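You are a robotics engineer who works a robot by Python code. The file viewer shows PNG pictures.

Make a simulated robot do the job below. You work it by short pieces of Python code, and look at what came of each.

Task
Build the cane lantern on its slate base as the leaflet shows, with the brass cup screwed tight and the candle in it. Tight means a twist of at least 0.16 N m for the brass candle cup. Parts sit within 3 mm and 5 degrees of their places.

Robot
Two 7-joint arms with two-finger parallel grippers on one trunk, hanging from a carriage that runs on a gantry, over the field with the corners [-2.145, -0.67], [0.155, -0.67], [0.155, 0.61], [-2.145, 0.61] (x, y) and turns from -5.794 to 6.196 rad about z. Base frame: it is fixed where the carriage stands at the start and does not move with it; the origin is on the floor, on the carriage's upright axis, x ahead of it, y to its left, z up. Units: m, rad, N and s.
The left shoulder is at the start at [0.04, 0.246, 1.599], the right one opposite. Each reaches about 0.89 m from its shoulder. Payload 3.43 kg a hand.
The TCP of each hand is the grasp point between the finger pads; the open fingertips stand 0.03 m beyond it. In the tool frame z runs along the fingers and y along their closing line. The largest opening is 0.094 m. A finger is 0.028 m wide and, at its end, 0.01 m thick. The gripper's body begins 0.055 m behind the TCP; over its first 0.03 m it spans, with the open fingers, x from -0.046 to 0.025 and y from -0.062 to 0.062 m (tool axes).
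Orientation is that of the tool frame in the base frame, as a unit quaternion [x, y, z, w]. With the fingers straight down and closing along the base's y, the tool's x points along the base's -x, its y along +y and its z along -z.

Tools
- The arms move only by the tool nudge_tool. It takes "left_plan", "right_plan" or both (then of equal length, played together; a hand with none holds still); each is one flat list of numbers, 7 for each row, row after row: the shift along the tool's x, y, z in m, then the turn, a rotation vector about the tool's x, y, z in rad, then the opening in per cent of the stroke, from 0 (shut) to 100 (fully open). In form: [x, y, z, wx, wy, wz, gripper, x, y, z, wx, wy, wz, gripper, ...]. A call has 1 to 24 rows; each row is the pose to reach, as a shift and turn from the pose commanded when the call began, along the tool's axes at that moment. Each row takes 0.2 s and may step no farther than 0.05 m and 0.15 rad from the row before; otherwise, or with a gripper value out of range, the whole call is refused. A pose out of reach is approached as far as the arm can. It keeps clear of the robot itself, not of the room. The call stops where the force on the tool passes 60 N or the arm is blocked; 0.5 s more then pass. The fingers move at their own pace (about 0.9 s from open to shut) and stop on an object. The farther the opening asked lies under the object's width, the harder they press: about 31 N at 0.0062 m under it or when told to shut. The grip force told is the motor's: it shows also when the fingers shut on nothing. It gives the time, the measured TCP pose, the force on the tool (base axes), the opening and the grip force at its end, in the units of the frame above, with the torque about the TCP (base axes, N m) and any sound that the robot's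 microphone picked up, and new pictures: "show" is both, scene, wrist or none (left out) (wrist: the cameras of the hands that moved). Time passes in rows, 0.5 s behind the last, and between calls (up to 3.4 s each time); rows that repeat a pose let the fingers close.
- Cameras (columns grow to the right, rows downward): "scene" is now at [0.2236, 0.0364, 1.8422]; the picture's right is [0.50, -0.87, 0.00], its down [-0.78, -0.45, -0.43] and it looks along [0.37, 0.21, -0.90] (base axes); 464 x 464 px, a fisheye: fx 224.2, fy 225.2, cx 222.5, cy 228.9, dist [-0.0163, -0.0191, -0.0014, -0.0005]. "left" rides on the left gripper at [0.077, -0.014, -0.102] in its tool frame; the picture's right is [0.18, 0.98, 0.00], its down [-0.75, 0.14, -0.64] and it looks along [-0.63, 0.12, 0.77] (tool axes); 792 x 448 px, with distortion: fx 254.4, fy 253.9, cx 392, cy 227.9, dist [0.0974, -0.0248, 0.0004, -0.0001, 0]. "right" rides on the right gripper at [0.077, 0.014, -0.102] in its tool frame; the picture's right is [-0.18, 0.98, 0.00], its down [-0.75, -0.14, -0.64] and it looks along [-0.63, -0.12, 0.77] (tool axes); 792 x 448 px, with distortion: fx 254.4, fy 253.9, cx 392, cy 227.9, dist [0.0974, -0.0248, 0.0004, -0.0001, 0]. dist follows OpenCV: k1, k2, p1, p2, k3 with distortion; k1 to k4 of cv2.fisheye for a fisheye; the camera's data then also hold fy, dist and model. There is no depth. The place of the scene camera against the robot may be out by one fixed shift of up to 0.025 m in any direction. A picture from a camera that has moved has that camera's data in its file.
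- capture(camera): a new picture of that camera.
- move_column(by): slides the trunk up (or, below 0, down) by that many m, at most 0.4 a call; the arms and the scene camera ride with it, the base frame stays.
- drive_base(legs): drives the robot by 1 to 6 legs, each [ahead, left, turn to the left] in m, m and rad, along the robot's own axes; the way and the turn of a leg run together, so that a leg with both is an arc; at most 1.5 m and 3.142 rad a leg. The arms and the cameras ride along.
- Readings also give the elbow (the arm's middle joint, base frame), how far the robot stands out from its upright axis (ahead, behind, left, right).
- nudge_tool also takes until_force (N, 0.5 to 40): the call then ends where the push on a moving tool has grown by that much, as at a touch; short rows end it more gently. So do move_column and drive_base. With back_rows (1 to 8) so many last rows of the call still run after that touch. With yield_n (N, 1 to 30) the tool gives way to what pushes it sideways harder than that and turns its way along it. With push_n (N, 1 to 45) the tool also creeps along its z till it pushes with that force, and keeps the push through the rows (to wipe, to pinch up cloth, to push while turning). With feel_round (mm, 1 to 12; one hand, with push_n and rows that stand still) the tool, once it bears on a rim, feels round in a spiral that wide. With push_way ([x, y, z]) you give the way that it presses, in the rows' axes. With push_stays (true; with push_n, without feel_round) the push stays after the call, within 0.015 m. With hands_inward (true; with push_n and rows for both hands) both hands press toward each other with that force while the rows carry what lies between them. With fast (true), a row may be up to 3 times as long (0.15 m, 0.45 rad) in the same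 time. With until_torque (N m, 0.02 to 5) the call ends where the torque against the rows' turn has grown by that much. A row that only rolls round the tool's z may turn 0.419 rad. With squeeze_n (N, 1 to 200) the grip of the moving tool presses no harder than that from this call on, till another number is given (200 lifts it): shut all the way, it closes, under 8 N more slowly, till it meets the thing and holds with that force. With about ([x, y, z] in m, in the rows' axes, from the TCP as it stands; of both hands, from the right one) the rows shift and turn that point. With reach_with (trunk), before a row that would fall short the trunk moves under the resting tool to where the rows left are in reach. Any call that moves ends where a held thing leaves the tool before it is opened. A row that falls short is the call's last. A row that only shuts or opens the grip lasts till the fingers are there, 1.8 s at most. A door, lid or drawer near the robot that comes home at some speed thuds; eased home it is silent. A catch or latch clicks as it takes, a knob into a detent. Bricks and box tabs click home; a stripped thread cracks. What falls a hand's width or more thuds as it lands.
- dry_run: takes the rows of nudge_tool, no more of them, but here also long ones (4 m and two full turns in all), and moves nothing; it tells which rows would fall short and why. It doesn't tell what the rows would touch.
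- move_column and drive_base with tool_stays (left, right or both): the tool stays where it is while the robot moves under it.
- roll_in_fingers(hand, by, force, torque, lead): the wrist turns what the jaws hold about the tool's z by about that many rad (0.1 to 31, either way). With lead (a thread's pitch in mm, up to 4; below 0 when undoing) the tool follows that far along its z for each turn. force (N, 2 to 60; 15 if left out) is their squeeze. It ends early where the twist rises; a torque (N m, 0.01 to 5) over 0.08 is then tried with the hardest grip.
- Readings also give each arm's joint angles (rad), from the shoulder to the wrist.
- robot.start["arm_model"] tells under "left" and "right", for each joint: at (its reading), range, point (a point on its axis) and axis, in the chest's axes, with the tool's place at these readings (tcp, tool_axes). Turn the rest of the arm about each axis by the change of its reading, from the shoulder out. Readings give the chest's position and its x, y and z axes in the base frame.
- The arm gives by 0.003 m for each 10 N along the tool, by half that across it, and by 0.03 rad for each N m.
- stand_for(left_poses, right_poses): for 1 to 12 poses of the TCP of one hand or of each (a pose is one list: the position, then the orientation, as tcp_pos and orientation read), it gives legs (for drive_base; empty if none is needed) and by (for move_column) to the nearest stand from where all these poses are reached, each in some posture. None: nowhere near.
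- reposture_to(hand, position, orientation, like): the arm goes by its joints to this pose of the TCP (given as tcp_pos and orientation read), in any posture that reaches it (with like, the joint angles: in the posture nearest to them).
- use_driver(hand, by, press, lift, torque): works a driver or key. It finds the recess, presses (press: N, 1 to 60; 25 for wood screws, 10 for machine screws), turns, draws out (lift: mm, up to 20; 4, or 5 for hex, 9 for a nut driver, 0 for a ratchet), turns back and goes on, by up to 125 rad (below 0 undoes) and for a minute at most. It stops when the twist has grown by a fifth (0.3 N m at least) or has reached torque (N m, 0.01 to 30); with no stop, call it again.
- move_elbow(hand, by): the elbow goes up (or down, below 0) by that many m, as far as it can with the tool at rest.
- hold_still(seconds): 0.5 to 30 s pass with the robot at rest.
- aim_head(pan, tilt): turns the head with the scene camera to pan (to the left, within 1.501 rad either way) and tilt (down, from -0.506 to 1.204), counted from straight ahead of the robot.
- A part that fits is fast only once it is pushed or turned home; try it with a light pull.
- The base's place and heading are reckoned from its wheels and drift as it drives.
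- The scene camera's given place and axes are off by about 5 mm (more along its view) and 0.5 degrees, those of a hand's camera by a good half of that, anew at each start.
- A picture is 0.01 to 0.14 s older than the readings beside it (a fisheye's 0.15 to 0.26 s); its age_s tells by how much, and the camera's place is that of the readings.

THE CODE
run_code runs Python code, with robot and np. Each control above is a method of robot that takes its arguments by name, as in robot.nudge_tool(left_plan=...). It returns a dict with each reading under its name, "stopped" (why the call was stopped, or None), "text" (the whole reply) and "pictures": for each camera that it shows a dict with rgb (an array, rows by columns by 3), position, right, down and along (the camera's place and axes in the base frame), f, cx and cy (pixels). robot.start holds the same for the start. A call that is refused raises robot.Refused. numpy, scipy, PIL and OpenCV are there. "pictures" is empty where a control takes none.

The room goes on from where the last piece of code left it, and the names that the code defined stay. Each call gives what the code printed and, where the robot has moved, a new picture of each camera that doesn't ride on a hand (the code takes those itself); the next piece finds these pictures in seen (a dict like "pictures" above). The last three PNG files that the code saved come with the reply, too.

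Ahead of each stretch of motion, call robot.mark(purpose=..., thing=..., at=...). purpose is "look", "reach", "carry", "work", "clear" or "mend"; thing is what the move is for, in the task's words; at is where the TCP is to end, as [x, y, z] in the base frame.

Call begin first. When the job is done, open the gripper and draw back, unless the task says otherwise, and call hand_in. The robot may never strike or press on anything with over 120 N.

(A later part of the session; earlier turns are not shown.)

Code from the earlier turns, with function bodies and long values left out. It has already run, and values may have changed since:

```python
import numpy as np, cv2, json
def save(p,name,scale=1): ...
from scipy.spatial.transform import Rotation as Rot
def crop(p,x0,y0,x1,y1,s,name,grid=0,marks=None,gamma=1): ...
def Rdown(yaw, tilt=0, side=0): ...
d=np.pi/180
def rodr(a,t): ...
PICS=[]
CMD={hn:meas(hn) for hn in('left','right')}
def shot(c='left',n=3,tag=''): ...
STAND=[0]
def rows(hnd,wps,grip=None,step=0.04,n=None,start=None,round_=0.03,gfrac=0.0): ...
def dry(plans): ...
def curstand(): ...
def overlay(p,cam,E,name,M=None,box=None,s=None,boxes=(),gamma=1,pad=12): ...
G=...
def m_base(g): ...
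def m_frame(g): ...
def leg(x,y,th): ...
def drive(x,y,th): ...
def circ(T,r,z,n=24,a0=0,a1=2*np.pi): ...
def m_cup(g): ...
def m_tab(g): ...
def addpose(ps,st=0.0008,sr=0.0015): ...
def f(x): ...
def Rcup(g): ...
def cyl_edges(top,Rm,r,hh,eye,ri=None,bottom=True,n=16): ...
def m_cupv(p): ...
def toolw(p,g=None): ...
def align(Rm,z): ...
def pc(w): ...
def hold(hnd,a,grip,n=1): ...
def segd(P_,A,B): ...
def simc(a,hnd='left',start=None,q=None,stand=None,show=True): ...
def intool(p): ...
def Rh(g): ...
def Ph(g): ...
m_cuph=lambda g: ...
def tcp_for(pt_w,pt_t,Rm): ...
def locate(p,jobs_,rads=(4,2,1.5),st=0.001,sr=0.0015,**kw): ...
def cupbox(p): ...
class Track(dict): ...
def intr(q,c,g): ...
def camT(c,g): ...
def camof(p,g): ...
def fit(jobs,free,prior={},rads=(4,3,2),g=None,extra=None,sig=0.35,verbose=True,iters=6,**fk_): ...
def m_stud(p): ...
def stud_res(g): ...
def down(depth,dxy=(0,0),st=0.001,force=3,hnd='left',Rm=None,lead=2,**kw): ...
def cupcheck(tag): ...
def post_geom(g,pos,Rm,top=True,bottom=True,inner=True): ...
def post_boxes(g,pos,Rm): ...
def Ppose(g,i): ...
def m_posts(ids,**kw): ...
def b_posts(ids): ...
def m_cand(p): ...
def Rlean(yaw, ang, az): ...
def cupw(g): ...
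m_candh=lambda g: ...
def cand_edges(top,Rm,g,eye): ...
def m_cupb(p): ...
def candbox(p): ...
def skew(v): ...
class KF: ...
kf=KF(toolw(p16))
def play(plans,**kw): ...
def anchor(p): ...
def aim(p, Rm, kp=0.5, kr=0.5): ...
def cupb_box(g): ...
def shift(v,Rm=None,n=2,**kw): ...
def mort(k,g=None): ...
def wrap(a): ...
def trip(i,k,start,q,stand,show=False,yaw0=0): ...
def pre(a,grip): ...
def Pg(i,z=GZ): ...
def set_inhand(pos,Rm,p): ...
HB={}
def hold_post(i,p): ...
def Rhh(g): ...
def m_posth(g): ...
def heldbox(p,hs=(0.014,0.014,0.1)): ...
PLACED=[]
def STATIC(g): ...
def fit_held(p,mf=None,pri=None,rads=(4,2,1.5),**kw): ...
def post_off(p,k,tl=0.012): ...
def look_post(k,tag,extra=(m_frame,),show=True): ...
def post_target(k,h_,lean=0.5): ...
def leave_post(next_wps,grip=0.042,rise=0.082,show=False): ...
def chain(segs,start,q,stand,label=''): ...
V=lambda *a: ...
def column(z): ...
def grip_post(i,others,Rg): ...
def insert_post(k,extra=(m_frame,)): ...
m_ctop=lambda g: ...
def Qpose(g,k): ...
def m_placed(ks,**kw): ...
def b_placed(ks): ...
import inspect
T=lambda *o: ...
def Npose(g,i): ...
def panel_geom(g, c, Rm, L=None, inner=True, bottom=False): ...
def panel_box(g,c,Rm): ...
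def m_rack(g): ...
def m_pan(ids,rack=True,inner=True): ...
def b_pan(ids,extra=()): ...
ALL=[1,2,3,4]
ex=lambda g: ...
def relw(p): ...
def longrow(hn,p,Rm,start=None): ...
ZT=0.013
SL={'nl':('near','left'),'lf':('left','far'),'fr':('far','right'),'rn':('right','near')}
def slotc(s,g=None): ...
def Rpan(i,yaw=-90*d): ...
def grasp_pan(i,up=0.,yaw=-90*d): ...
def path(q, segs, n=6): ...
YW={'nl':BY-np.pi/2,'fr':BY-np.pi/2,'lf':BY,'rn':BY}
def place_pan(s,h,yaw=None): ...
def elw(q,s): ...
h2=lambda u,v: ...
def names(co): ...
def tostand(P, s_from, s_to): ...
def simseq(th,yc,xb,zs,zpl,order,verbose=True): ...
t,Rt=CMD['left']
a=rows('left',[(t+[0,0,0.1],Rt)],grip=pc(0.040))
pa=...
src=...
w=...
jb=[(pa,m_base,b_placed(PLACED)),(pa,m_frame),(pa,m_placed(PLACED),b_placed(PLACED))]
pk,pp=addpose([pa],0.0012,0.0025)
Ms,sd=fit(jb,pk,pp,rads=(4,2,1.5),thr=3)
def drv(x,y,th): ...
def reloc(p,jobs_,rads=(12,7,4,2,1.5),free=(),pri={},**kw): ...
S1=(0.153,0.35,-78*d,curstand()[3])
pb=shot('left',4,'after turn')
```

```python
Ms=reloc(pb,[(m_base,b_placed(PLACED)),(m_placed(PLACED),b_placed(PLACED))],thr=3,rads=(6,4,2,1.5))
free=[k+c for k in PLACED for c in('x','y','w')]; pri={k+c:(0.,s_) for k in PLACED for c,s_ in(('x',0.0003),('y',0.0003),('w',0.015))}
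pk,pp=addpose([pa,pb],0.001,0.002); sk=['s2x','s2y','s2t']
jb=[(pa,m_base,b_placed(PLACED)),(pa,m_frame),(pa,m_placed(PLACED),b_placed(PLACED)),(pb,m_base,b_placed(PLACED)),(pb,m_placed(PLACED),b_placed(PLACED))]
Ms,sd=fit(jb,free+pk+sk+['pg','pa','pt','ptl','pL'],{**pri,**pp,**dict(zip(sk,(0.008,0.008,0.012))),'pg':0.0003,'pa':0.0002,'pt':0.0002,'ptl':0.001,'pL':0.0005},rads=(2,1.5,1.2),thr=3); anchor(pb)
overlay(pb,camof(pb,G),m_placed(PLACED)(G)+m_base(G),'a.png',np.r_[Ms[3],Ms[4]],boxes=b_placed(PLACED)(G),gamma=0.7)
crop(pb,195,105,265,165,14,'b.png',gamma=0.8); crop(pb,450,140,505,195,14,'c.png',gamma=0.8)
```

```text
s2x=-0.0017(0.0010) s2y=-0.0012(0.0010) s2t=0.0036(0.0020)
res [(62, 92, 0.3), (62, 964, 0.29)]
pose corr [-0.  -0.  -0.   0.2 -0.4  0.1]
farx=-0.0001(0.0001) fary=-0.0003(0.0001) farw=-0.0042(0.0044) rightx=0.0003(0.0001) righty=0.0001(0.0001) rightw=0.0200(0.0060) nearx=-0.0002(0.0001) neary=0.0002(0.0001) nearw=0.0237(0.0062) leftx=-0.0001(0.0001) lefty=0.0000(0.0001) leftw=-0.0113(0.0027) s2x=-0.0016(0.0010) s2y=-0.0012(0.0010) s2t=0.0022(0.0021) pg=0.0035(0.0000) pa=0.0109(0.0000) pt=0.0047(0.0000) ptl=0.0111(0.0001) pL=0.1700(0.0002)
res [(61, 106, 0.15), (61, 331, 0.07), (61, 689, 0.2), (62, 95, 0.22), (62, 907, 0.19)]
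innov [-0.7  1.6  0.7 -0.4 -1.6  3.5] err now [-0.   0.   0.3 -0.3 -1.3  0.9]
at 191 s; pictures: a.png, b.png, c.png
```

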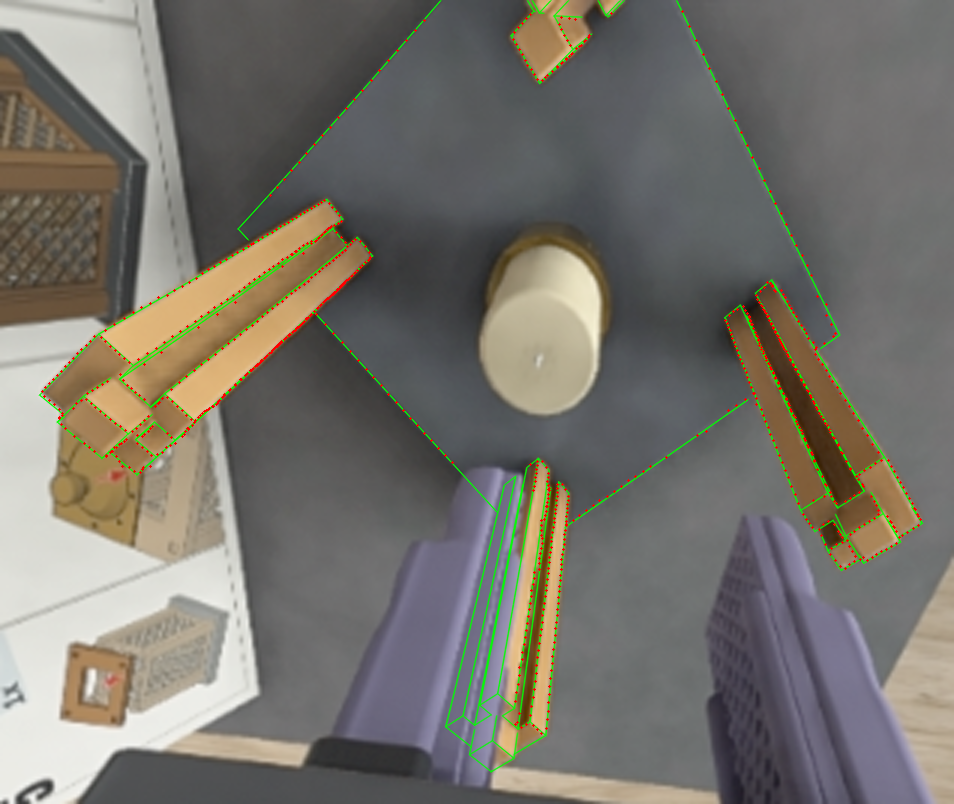

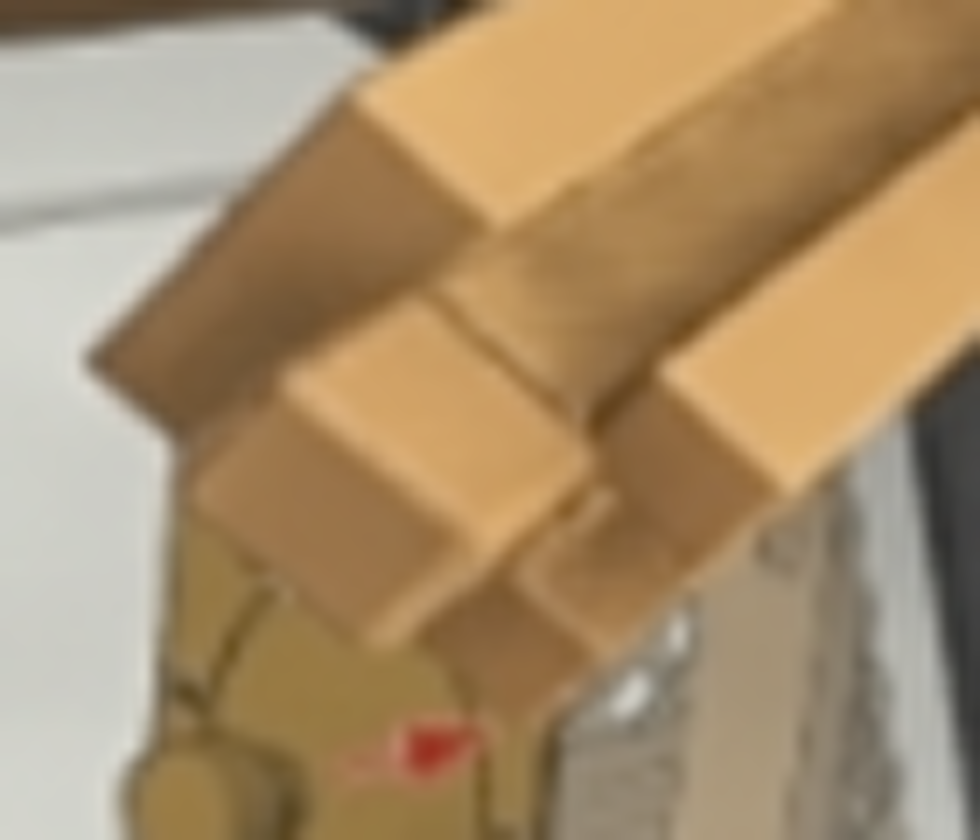

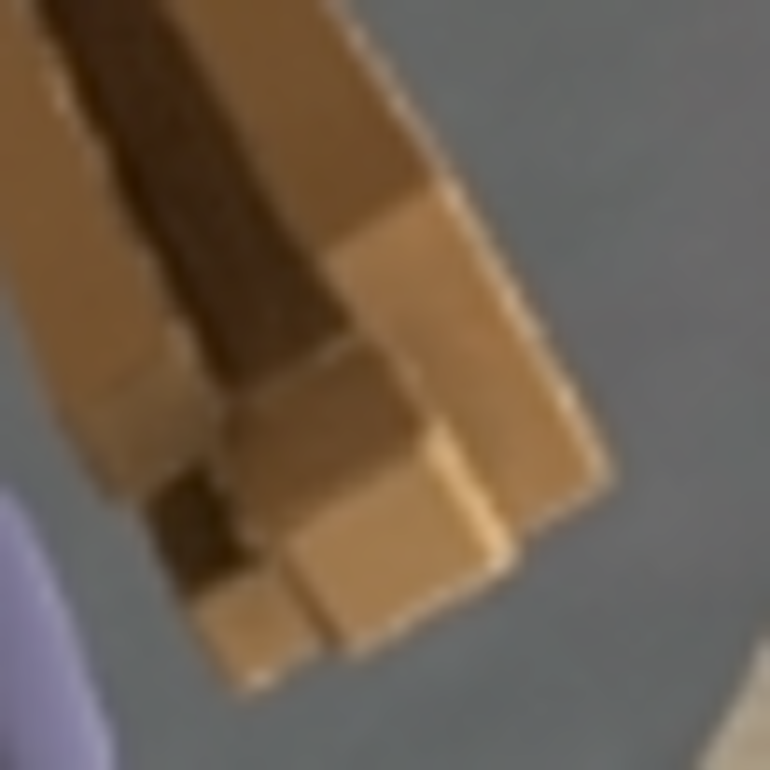

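```python
OP=0.032
t,Rt=CMD['left']; Hh=grasp_pan(1,0.065)
from scipy.spatial.transform import Slerp
def mid(Ra,Rb,f): return Ra*Rot.from_rotvec((Ra.inv()*Rb).as_rotvec()*f)
a=rows('left',[(np.array([0.7,0.305,1.095]),mid(Rt,Hh[1],0.55)),Hh],grip=pc(OP),round_=0.08)
Q=simc(a,show=False); print(len(a),Q[-1].round(2))
if 'every row' in dry({'left':a})['text']:
    play({'left':a}); p1=shot('left',5,'over N1'); save(p1,'a.png',2)
```

```text
14 [ 0.69  1.47 -1.9   1.07 -0.38  0.36  1.23]
every row is in reach
t 194.7 stopped None tcp [0.928  0.3563 1.05  ] yaw -90.17 z [ 0.0297 -0.0043 -0.9995] F [0.2, -0.2, -0.7] M [-0.02, -0.01, 0.0] open 0.0322 0.0 q [ 0.58  1.47 -1.75  1.06 -0.42  0.36  1.2 ]
at 195 s; pictures: scene, a.png
```

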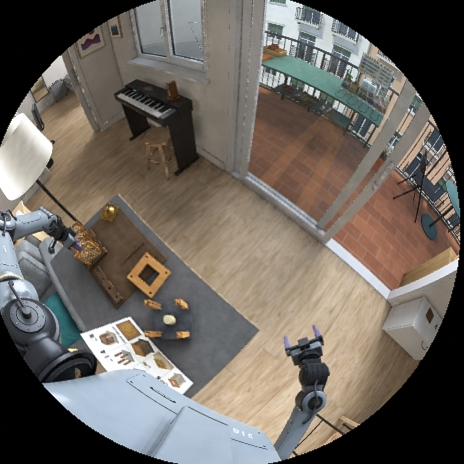

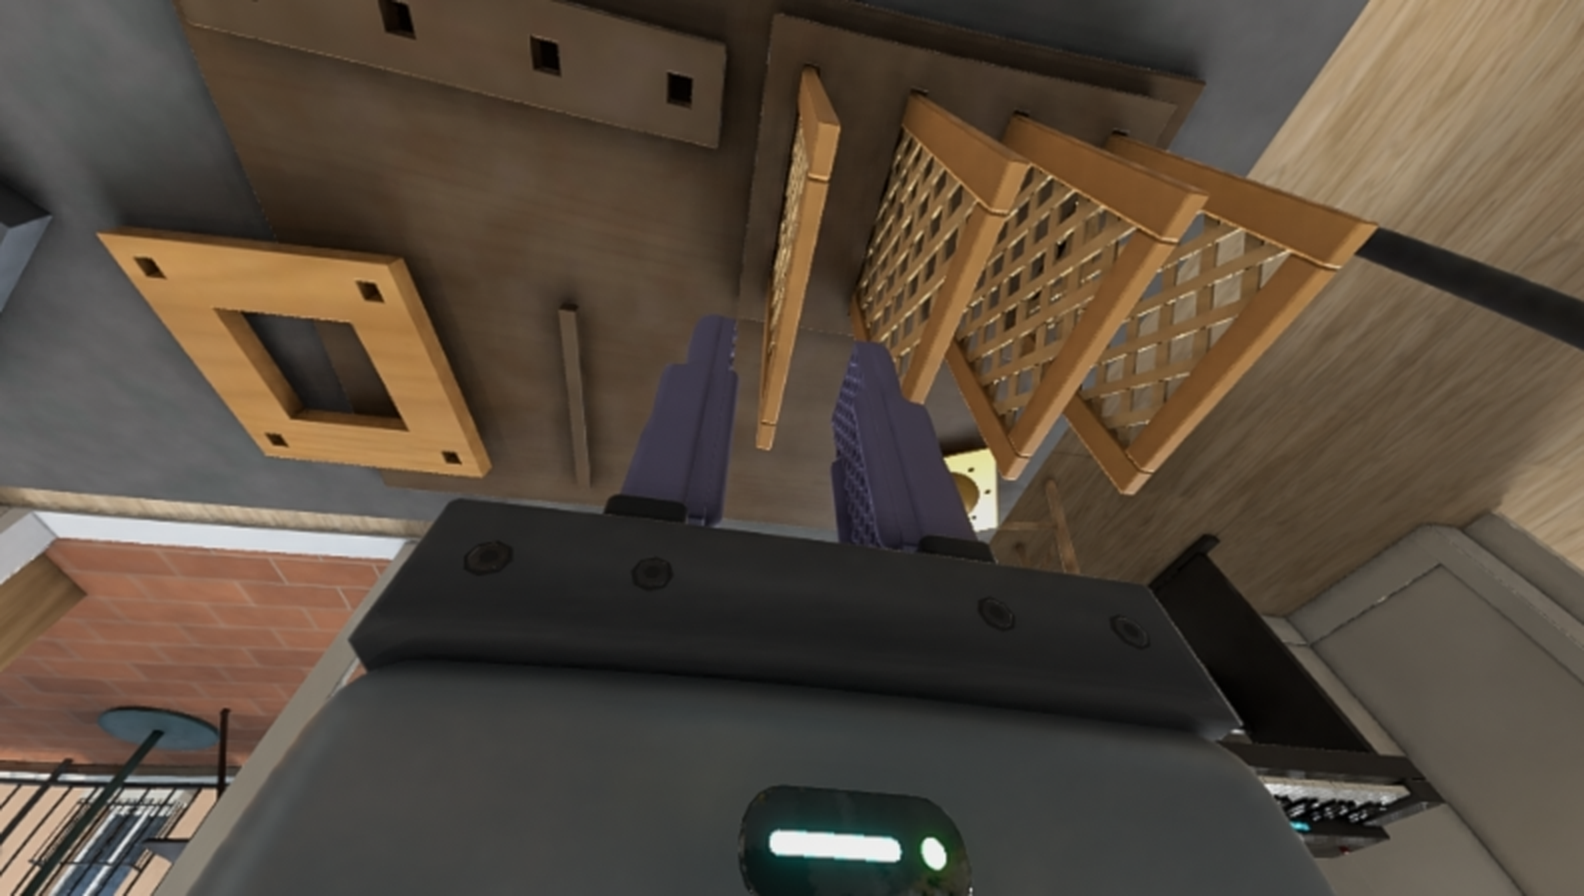

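```python
Ms=reloc(p1,[(m_pan(ALL),b_pan(ALL)),m_frame],thr=3,rads=(7,4,2))
jobs=[(p1,m_pan(ALL),b_pan(ALL)),(p1,m_frame),(PICS[33],m_pan(ALL),b_pan(ALL,['P4','P3'])),(PICS[27],m_pan(ALL),b_pan(ALL)),(PICS[41],m_pan(ALL),b_pan(ALL,['P3'])),(PICS[34],m_pan(ALL),b_pan(ALL,['P4','P3']))]
free=['Nw','Nt','Ns','Nr','Kx0','Kx1','Ky0','Ky1','Kz','Kw']+['N%d%s'%(i,k) for i in ALL for k in('x','y','z','rx','ry','rz')]
pri={k:0.003 for k in free}; pri.update({'N%d%s'%(i,k):s_ for i in ALL for k,s_ in(('rx',(0,0.002)),('ry',0.02),('rz',(0,0.005)))}); pri.update(Nt=0.0005,Ns=0.002,Nr=0.002,Kw=0.005)
pk,pp=addpose([PICS[i] for i in(27,41,33,34)]+[p1]); pp={k:(G[k],v[1]) for k,v in pp.items()}
Ms,sd=fit(jobs,free+pk,{**pri,**pp},rads=(3,2,1.5,1.2),extra=ex,thr=3); anchor(p1)
overlay(p1,camof(p1,G),m_pan(ALL)(G),'a.png',Ms[0],boxes=b_pan(ALL)(G),gamma=0.8); crop(p1,380,25,440,110,12,'b.png')
print(toolw(p1)[0],grasp_pan(1,0.065)[0])
```

```text
s2x=-0.0013(0.0010) s2y=0.0008(0.0014) s2t=-0.0033(0.0020)
res [(63, 1050, 0.59), (63, 356, 0.13)]
pose corr [ 0.   0.   0.  -1.9 -0.5 -0.2]
Nw=0.0544(0.0001) Nt=0.0029(0.0000) Ns=0.0125(0.0001) Nr=0.0125(0.0001) Kx0=0.9138(0.0002) Kx1=1.1101(0.0007) Ky0=0.2900(0.0004) Ky1=0.4304(0.0003) Kz=0.8489(0.0007) Kw=0.0009(0.0011) N1x=0.9289(0.0002) N1y=0.3600(0.0003) N1z=0.9950(0.0005) N1rx=0.0008(0.0011) N1ry=-0.0272(0.0012) N1rz=-0.0001(0.0010) N2x=0.9808(0.0003) N2y=0.3599(0.0003) N2z=0.9951(0.0004) N2rx=0.0015(0.0012) N2ry=-0.0302(0.0018) N2rz=0.0031(0.0016) N3x=1.0328(0.0004) N3y=0.3600(0.0003) N3z=0.9950(0.0005) N3rx=0.0044(0.0010) N3ry=-0.0325(0.0022) N3rz=0.0084(0.0015) N4x=1.0847(0.0006) N4y=0.3605(0.0003) N4z=0.9952(0.0005) N4rx=-0.0007(0.0010) N4ry=-0.0364(0.0030) N4rz=0.0023(0.0018)
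res [(63, 1043, 0.27), (63, 356, 0.09), (33, 239, 0.15), (27, 610, 0.28), (41, 135, 0.12), (34, 93, 0.12)]
innov [ 0.2 -3.5  1.6 -6.   1.  -3.3] err now [-0.2 -0.5  0.8 -5.   1.3  1.3]
[0.9271 0.3564 1.0492] [0.9274 0.36   1.047 ]
at 195 s; pictures: a.png, b.png
```

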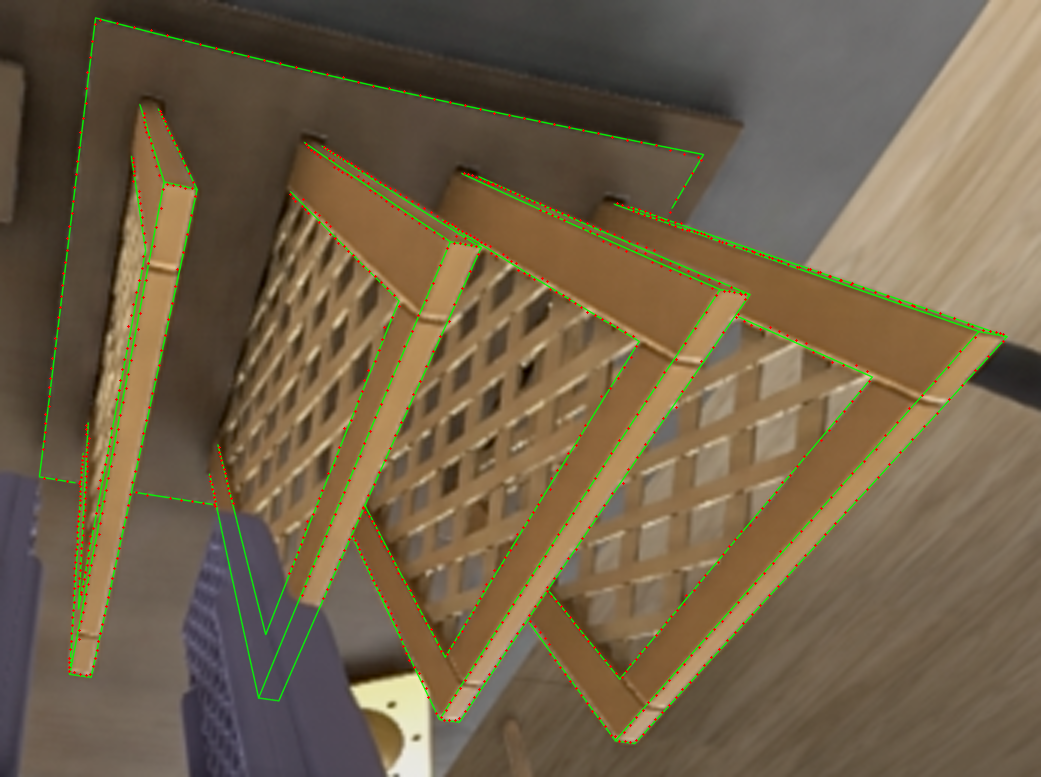

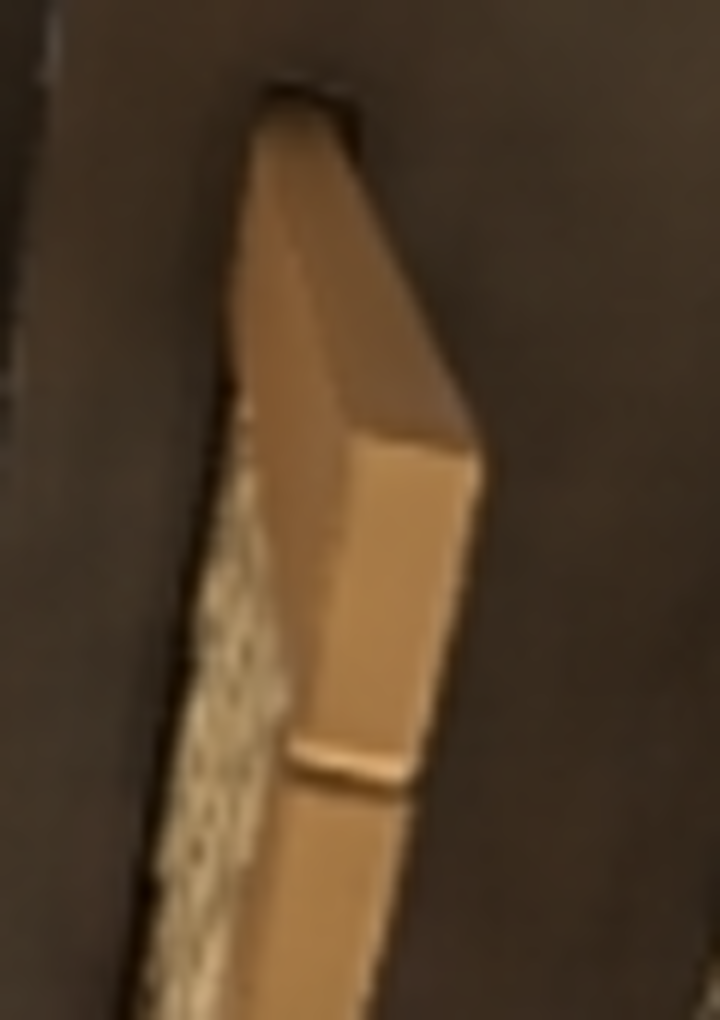

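```python
def Rpan(i,yaw=-90*d): return Rot.from_rotvec([0,-0.019,0])*Rdown(yaw)
def grasp_pan(i,up=0.,yaw=-90*d):
    c,Rm=Npose(G,i); ez=-Rpan(i,yaw).apply([0,0,1]); return c+[0.0015,0,0]+ez*(up-ZT),Rpan(i,yaw)
def grip_panel(i):
    g_=aim(*grasp_pan(i),0.4,0.4); robot.mark(purpose='reach',thing='cane panel',at=[float(x) for x in g_[0]])
    a=hold('left',rows('left',[g_],step=0.025),0)
    if 'every row' not in dry({'left':a})['text']: raise RuntimeError('dry')
    play({'left':a}); p=shot('left',5,'N%d held'%i); return p
p2=grip_panel(1); save(p2,'a.png',2); crop(p2,360,20,450,180,6,'b.png',gamma=0.8)
```

```text
every row is in reach
t 196.7 stopped None tcp [0.9299 0.3611 0.9845] yaw -89.84 z [ 0.0198  0.0029 -0.9998] F [0.4, 0.2, -0.8] M [-0.02, -0.03, -0.01] open 0.009 31.0 q [ 0.44  1.23 -1.76  0.74 -0.29  0.48  1.27]
at 197 s; pictures: scene, a.png, b.png
```

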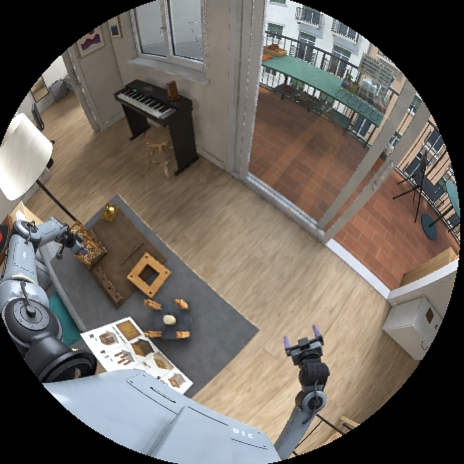

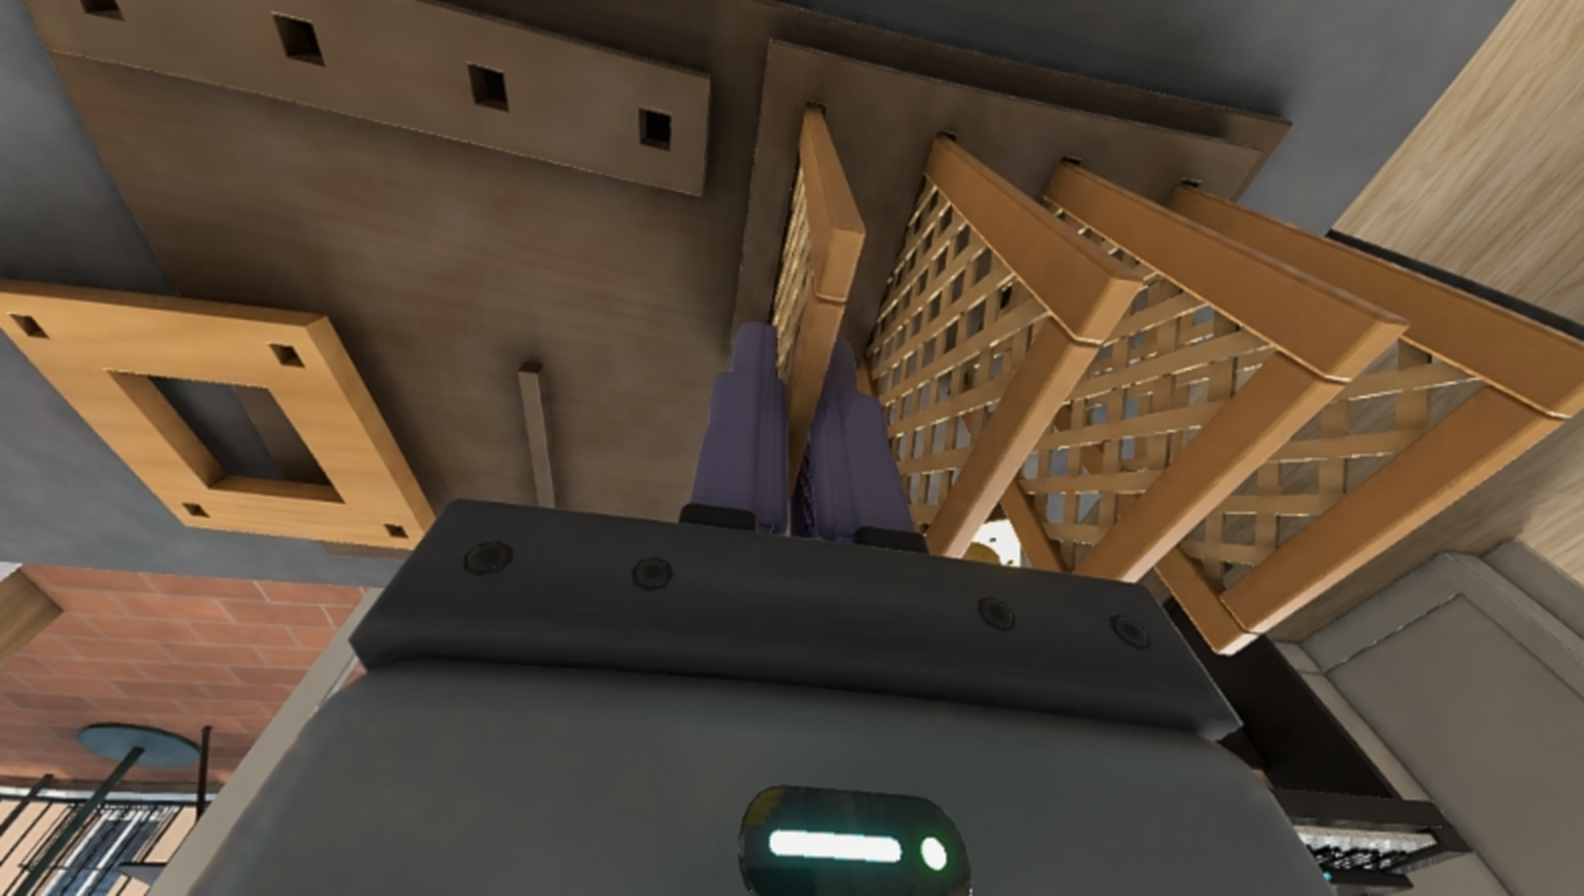

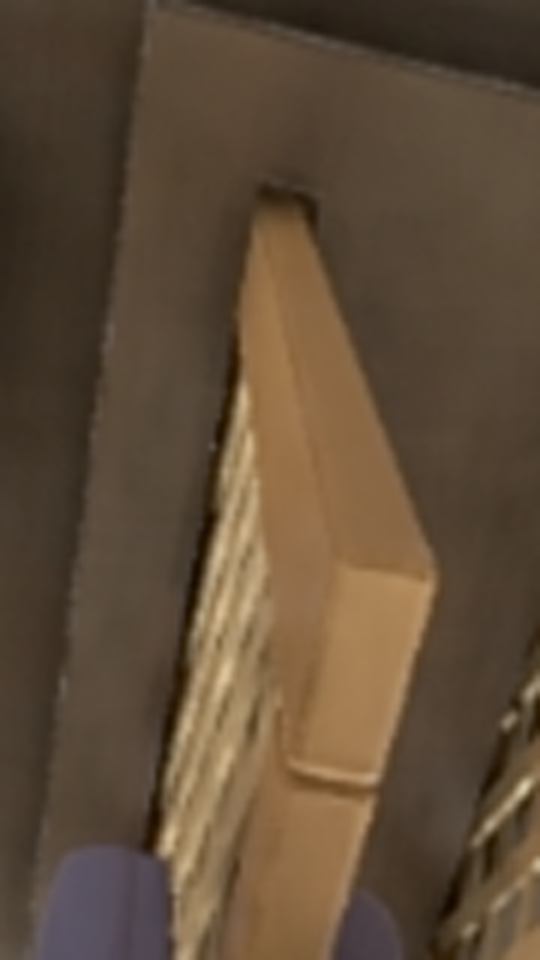

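```python
RP0=Rdown(-90*d).as_matrix().T
def hpose(g): return Ph(g),Rot.from_rotvec([g['hrx'],g['hry'],g['hrz']]).as_matrix()@RP0
def m_panh(g,full=True):
    c,Rm=hpose(g); w,t,s,Lh=g['Nw'],g['Nt'],g['Ns'],g['Nh']; T=lambda a,b:(c+Rm@np.array(a),c+Rm@np.array(b))
    L=Lh-0.002 if full else 0.14
    E=[T([t,w,-0.003],[t,w,-L]),T([-t,w,-0.003],[-t,w,-L]),T([-t+.001,w,0],[t-.001,w,0]),T([t,w-0.001,0],[t,0.02,0]),T([-t,w-0.001,0],[-t,0.02,0]),T([-t+.001,w-s,0],[t-.001,w-s,0])]
    if full: E+=[T([-t,w-0.002,-Lh],[-t,-w+0.01,-Lh]),T([-t+.001,w,-Lh],[t-.001,w,-Lh])]
    return E
def panbox(p):
    def f(g):
        t,Rt=toolw(p,g); c,Rm=hpose(g); b=panel_box(g,t+Rt.apply(c),Rt.as_matrix()@Rm); return [(b[0],b[1],np.array(b[2])+[0.002,0.002,0.002])]
    return f
def held_init(p,i,rest):
    Ms=locate(p,[(m_pan(rest),b_pan([i]+rest)),m_frame],thr=3,rads=(4,2,1.5),st=0.0012,sr=0.003); anchor(p)
    t,Rt=toolw(p); c,Rm=Npose(G,i); h_=Rt.inv().apply(c-t); rv=Rot.from_matrix(Rt.as_matrix().T@Rm@RP0.T).as_rotvec(); print('in hand from rack',(h_*1000).round(1),(rv*1000).round(1))
    G.update(hx=h_[0],hy=0.0005,hz=h_[2],hrx=0.,hry=rv[1],hrz=0.); HB['pri']={'hx':(h_[0],0.0005),'hz':(h_[2],0.0004),'hry':(rv[1],0.003),'hrx':(0.,0.01),'hrz':(0.,0.005)}
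    M=fit_held(p,lambda g:m_panh(g,False),HB['pri'],rads=(3,2,1.5),thr=3)
    overlay(p,camT('left',G),m_panh(G,False),'a.png',M,box=(360,20,450,180),s=6,gamma=0.8)
held_init(p2,1,[2,3,4])
def pan_target(s,h_):
    # tool pose that puts the held panel upright over slot s, its bottom h_ above the base
    Rw=Rot.from_matrix(rodr([0,0,1],YW[s]+np.pi/2)@hpose(G)[1].T); return slotc(s)+[0,0,G['Nh']+h_]-Rw.apply(Ph(G)),Rw
s_=curstand(); SB=(-0.19,0.35,s_[2],s_[3]); t,Rt=CMD['left']; Hh=tostand(pan_target('fr',0.207),SB,s_)
a=rows('left',[(t-Rt.apply([0,0,0.06]),Rt),Hh],round_=0.025); Q=simc(a)
dry({'left':a})
```

```text
res [(64, 721, 0.39), (64, 346, 0.11)]
pose corr [-0.9 -0.7 -0.2 -0.5  1.6  3. ]
innov [-0.6  1.5  1.5  0.3 -0.4  4.2] err now [-0.3  0.8  1.   0.1 -0.2  2.8]
in hand from rack [ -1.7  -1.  -11.8] [-7.3 -1.6  3.8]
hx=-0.0016(0.0001) hy=0.0001(0.0001) hz=-0.0118(0.0004) hrx=0.0015(0.0021) hry=0.0014(0.0026) hrz=0.0001(0.0027)
res [(1064, 127, 0.21)]
[ 0.47  1.31 -1.76  0.85 -0.32  0.44  1.25] err 0.0000 elbow [0.73 0.39 1.49] tcp [0.93  0.361 1.001] leaf 0.304 
[ 0.55  1.44 -1.75  1.02 -0.4   0.38  1.2 ] err 0.0001 elbow [0.73 0.41 1.53] tcp [0.928 0.36  1.039] leaf 0.309 
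[ 0.64  1.53 -1.73  1.18 -0.5   0.29  1.07] err 0.0000 elbow [0.74 0.42 1.56] tcp [0.912 0.34  1.067] leaf 0.315 
[ 0.71  1.6  -1.69  1.32 -0.6   0.22  0.96] err 0.0000 elbow [0.74 0.43 1.58] tcp [0.895 0.319 1.093] leaf 0.319 
[ 0.76  1.66 -1.63  1.44 -0.7   0.15  0.86] err 0.0000 elbow [0.74 0.44 1.59] tcp [0.877 0.298 1.119] leaf 0.325 
[ 0.79  1.7  -1.57  1.54 -0.8   0.1   0.77] err 0.0000 elbow [0.73 0.45 1.6 ] tcp [0.859 0.276 1.144] leaf 0.335 
[ 0.83  1.72 -1.5   1.63 -0.9   0.06  0.7 ] err 0.0000 elbow [0.73 0.45 1.61] tcp [0.842 0.255 1.17 ] leaf 0.348 
[ 0.86  1.74 -1.43  1.71 -1.    0.03  0.64] err 0.0000 elbow [0.73 0.46 1.62] tcp [0.824 0.234 1.196] leaf 0.363 
[ 0.87  1.74 -1.39  1.74 -1.05  0.02  0.61] err 0.0000 elbow [0.73 0.46 1.62] tcp [0.815 0.223 1.209] leaf 0.371 
every row is in reach
at 197 s; pictures: scene, a.png
```

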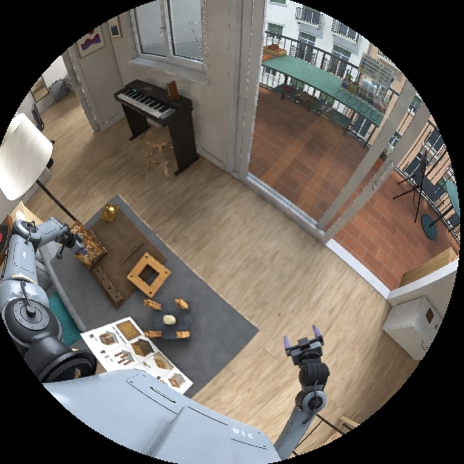

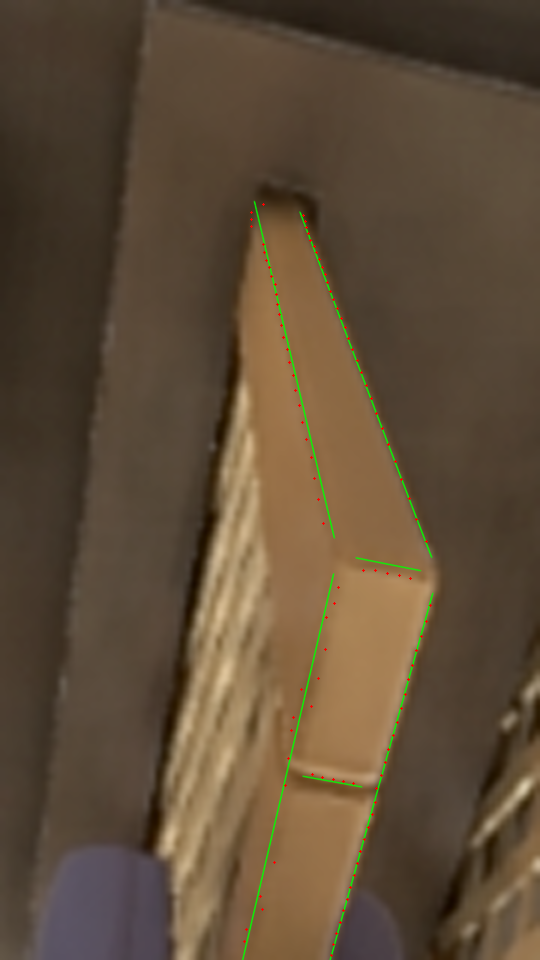

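```python
robot.mark(purpose='carry',thing='cane panel',at=[float(x) for x in pan_target('fr',0.0)[0]])
play({'left':a}); p3=shot('left',6,'N1 lifted'); save(p3,'a.png',2)
M=fit_held(p3,m_panh,HB['pri'],rads=(3,2,1.5),thr=3); overlay(p3,camT('left',G),m_panh(G),'b.png',M,box=(360,20,450,180),s=6,gamma=0.8)
```

```text
t 198.9 stopped None tcp [0.8165 0.2244 1.2084] yaw -133.23 z [ 0.001   0.0026 -1.    ] F [0.0, 0.0, 0.0] M [0.02, -0.01, 0.01] open 0.009 30.8 q [ 0.79  1.74 -1.32  1.74 -1.04  0.03  0.62]
hx=-0.0013(0.0001) hy=-0.0001(0.0001) hz=-0.0123(0.0003) hrx=-0.0020(0.0007) hry=-0.0001(0.0014) hrz=-0.0002(0.0020)
res [(1065, 187, 0.21)]
at 199 s; pictures: scene, a.png, b.png
```

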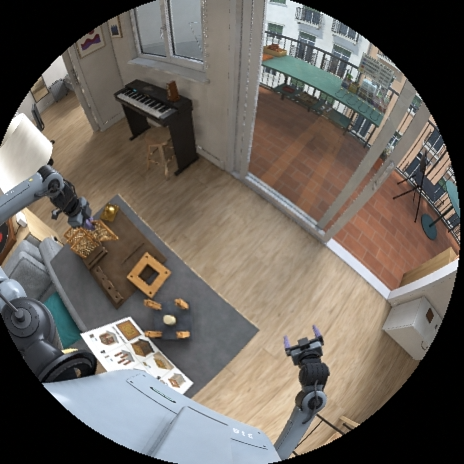

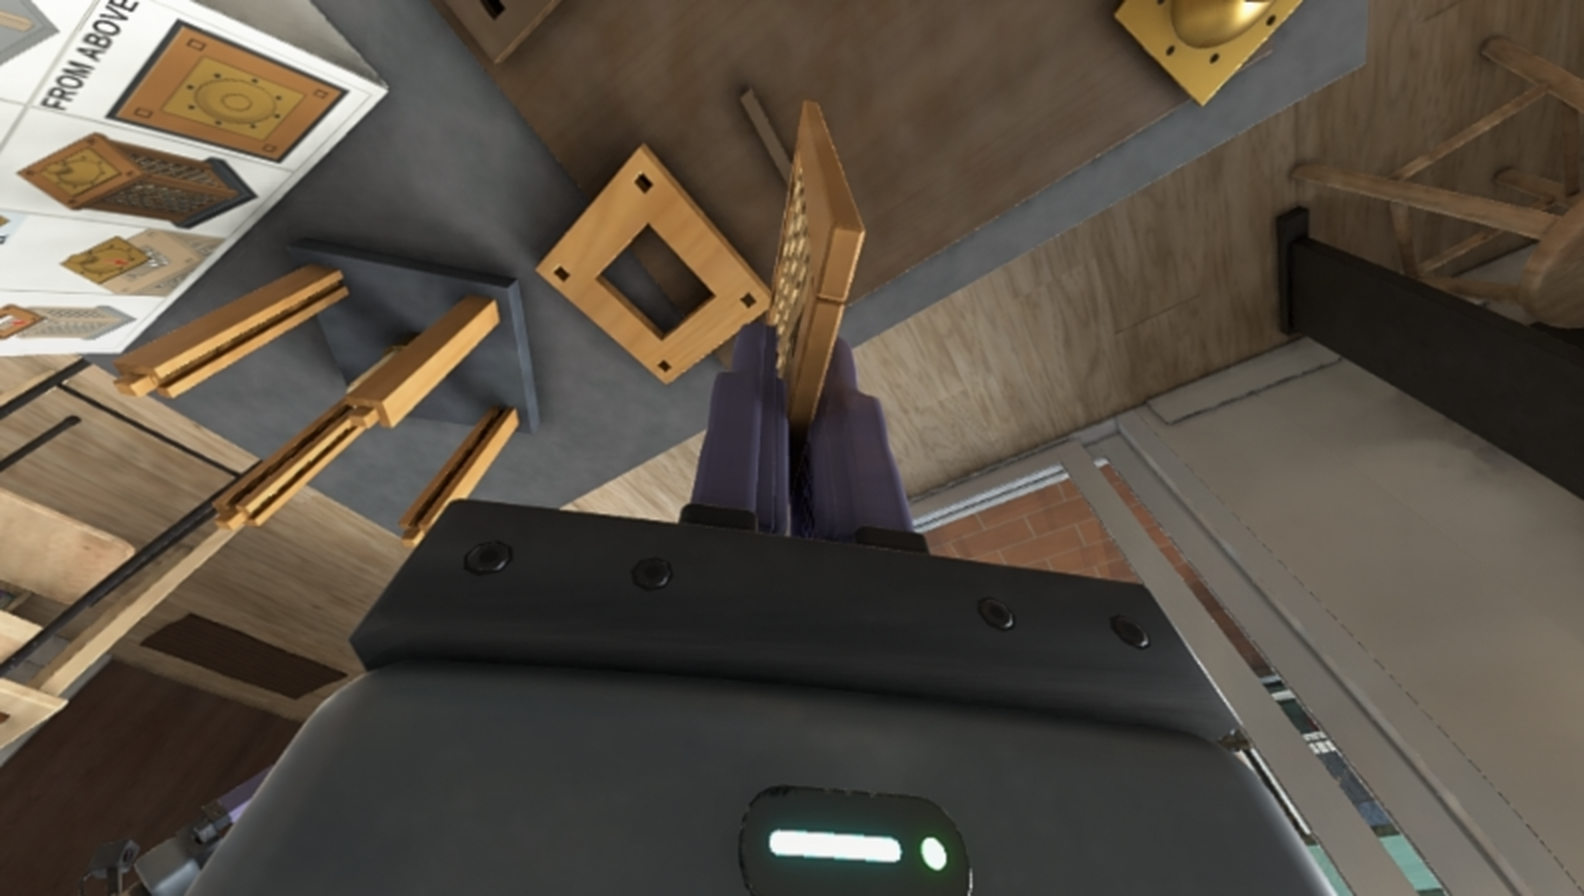

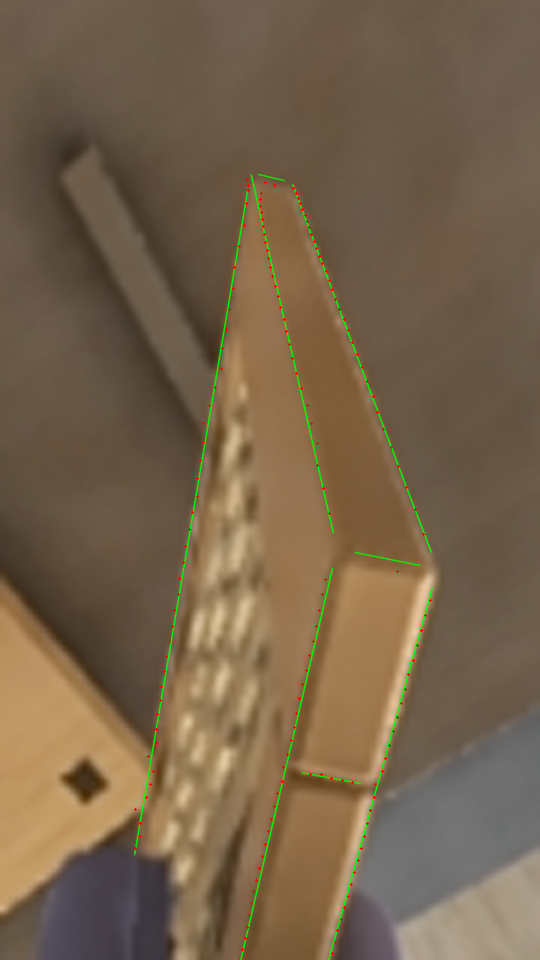

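```python
def occ_all(p,held=True): return lambda g: b_placed(PLACED)(g)+(panbox(p)(g) if held else [])+[panel_box(g,*Spose(g,s)) for s in INSL]
INSL=[]
def Spose(g,s): return slotc(s,g)+[0,0,g['Nh']],rodr([0,0,1],YW[s]+np.pi/2)
def lant_jobs(p,held=True,frame=True):
    oc=occ_all(p,held); return [(m_base,oc),(m_placed(PLACED),oc)]+([(m_frame,oc)] if frame else [])
Ms=locate(p3,lant_jobs(p3),thr=3,rads=(4,2,1.5),st=0.0015,sr=0.003); anchor(p3)
s_=curstand(); dv=pan_target('fr',0.207)[0]-toolw(p3)[0]; print(dv)
r=drv(s_[0]+dv[0],s_[1]+dv[1],s_[2]); p4=shot('left',6,'N1 over fr'); save(p4,'a.png',2)
```

```text
res [(65, 118, 0.2), (65, 920, 0.16), (65, 273, 0.1)]
pose corr [ 0.4 -0.8 -0.1  1.1 -1.6  0.2]
innov [ 0.3  1.4 -0.6  5.7  0.5  0.9] err now [ 0.2  1.  -0.4  5.   0.4  0.8]
[-0.345  -0.0008  0.0002]
leg [-0.0765 -0.3364  0.    ]
trunk travel left (down, up): [-0.749, 0.032]
robot x, y, heading: [-0.1917, 0.3538, -1.353]
stand [-0.1908  0.3521 -1.3511  1.5949] -77.41464101812466
t 201.4 stopped None tcp [0.4715 0.2217 1.2077] yaw -133.48 z [-0.0026  0.001  -1.    ] F [0.6, 0.7, -0.5] M [0.01, 0.01, 0.02] open 0.009 30.8 q [ 0.79  1.74 -1.32  1.74 -1.04  0.03  0.62]
cmd-meas [-0.0022  0.0004  0.0005]
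at 201 s; pictures: scene, a.png
```

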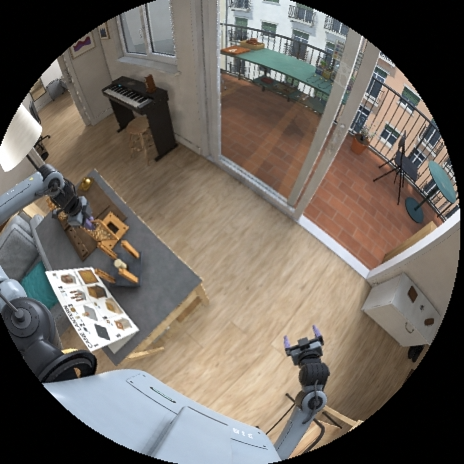

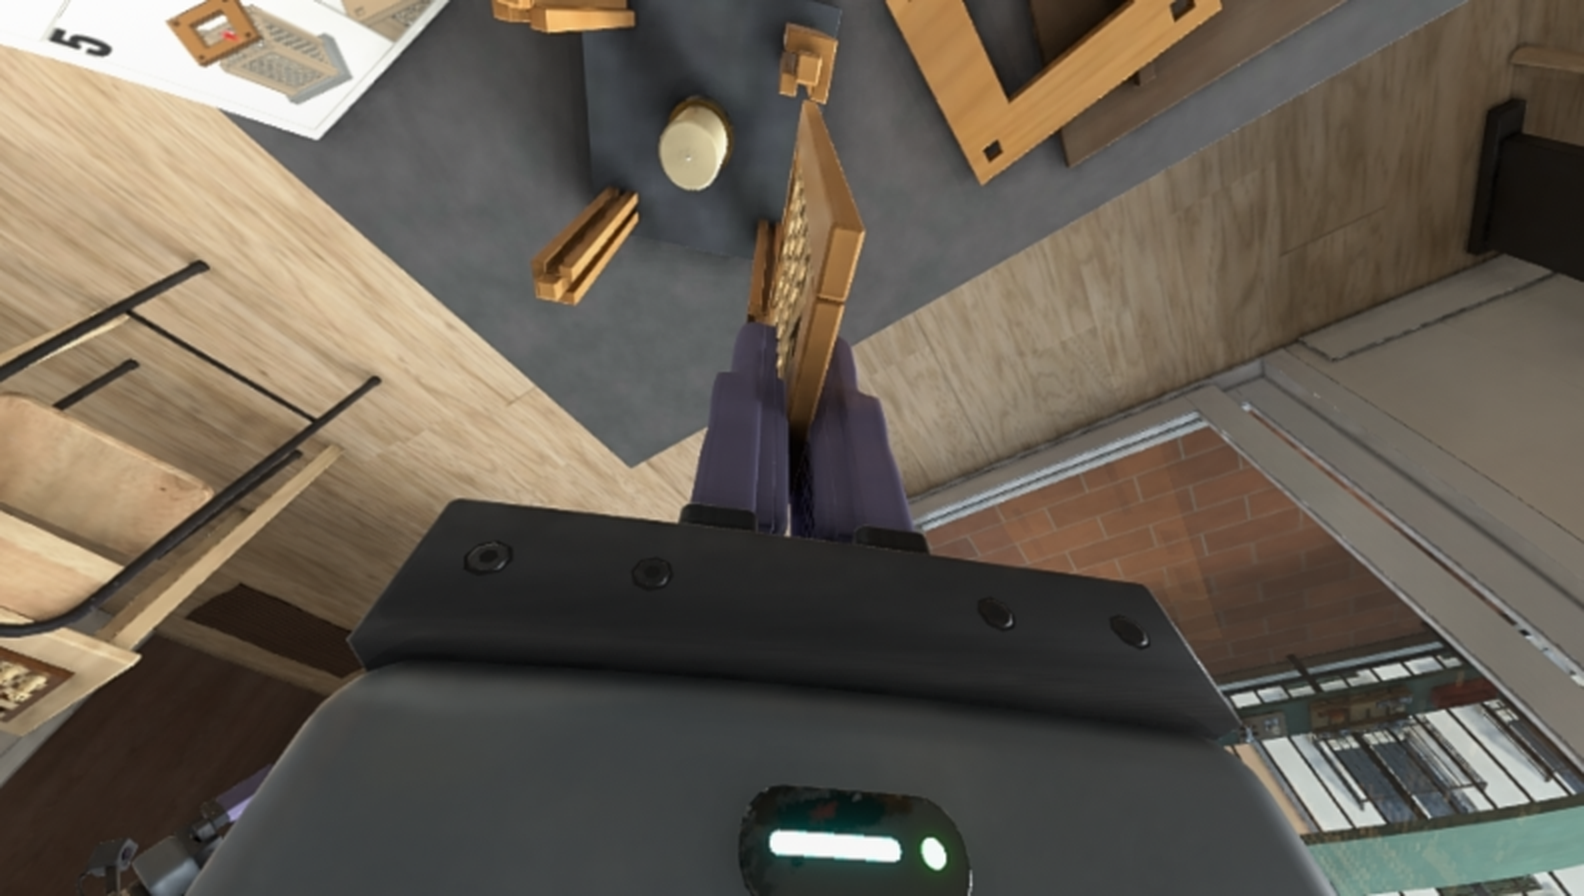

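```python
G['Nw']=0.0541
def grooves(s,g=None):
    g=g or G; u=rodr([0,0,1],YW[s]+np.pi)[:,0]; out=[]   # u: towards the camera's side
    for k in SL[s]:
        P_,Rm=Qpose(g,k); sg=np.sign((mort(k,g)-slotc(s,g))@u); ax=max((Rm[:,0],Rm[:,1]),key=lambda v:-sg*v@u)
        out.append((sg,P_+Rm[:,2]*g['pL']+ax*0.009))
    out.sort(key=lambda x:-x[0]); return out[0][1],out[1][1],u
def pan_off(p,s):
    t,Rt=toolw(p); c,Rm=hpose(G); c=t+Rt.apply(c); Rm=Rt.as_matrix()@Rm; gn,gf,u=grooves(s); n=np.cross([0,0,1],u); bot=c-Rm[:,2]*G['Nh']
    cn,cf=bot+Rm[:,1]*0.052,bot-Rm[:,1]*0.052
    o=dict(along=(bot-(gn+gf)/2)@u,near=(cn-gn)@n,far=(cf-gf)@n,hn=cn[2]-gn[2],hf=cf[2]-gf[2],lean=Rm[:,2]@n,tilt=Rm[:,2]@u)
    print('corner offs mm',{k:round(v*1000,2) for k,v in o.items()}); o['u'],o['n'],o['bot']=u,n,bot; return o
def pan_target(s,h_):
    gn,gf,u=grooves(s); v=gn-gf; Rw=Rot.from_matrix(rodr([0,0,1],np.arctan2(v[1],v[0])-np.pi/2)@hpose(G)[1].T); c=(gn+gf)/2; c[2]=G['bz']
    return c+[0,0,G['Nh']+h_]-Rw.apply(Ph(G)),Rw
def look_pan(s,tag,p=None,first=False,show=True,held=False):
    p=p or shot('left',6,tag)
    if held: M=fit_held(p,m_panh,HB['pri'],rads=(2,1.5),thr=3)
    if first: Ms=reloc(p,lant_jobs(p),thr=3,rads=(7,4,2,1.5,1.2))
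    else: Ms=locate(p,lant_jobs(p),thr=3,rads=(3,2,1.5,1.2),st=0.0015,sr=0.003)
    anchor(p); o=pan_off(p,s)
    if show:
        t,Rt=toolw(p); E=[(t+Rt.apply(A),t+Rt.apply(B)) for A,B in m_panh(G)]
        overlay(p,camof(p,G),m_placed(PLACED)(G)+E,'a.png',Ms[1],box=(360,5,440,175),s=6,boxes=b_placed(PLACED)(G),gamma=0.8); crop(p,385,15,425,65,20,'b.png',gamma=0.8)
    return p,o
print(np.linalg.norm(pan_target('fr',0.2)[0]-toolw(p4)[0]))
p4,o=look_pan('fr','',p4,first=True,held=True)
```

```text
0.0057932259592696
hx=-0.0010(0.0001) hy=-0.0000(0.0001) hz=-0.0122(0.0003) hrx=-0.0004(0.0006) hry=-0.0012(0.0013) hrz=-0.0003(0.0019)
res [(1066, 186, 0.19)]
s3x=0.0000(0.0010) s3y=-0.0004(0.0010) s3t=-0.0002(0.0020)
res [(66, 50, 0.21), (66, 612, 0.21), (66, 166, 0.08)]
pose corr [ 0.  -0.   0.3 -0.9 -0.5  0.1]
innov [ 1.7 -0.1 -0.7  2.2  1.   3.8] err now [ 0.  -0.  -0.3  1.7  0.8  1. ]
corner offs mm {'along': np.float64(-0.68), 'near': np.float64(-1.1), 'far': np.float64(-1.04), 'hn': np.float64(35.91), 'hf': np.float64(36.04), 'lean': np.float64(-0.96), 'tilt': np.float64(1.22)}
at 201 s; pictures: a.png, b.png
```

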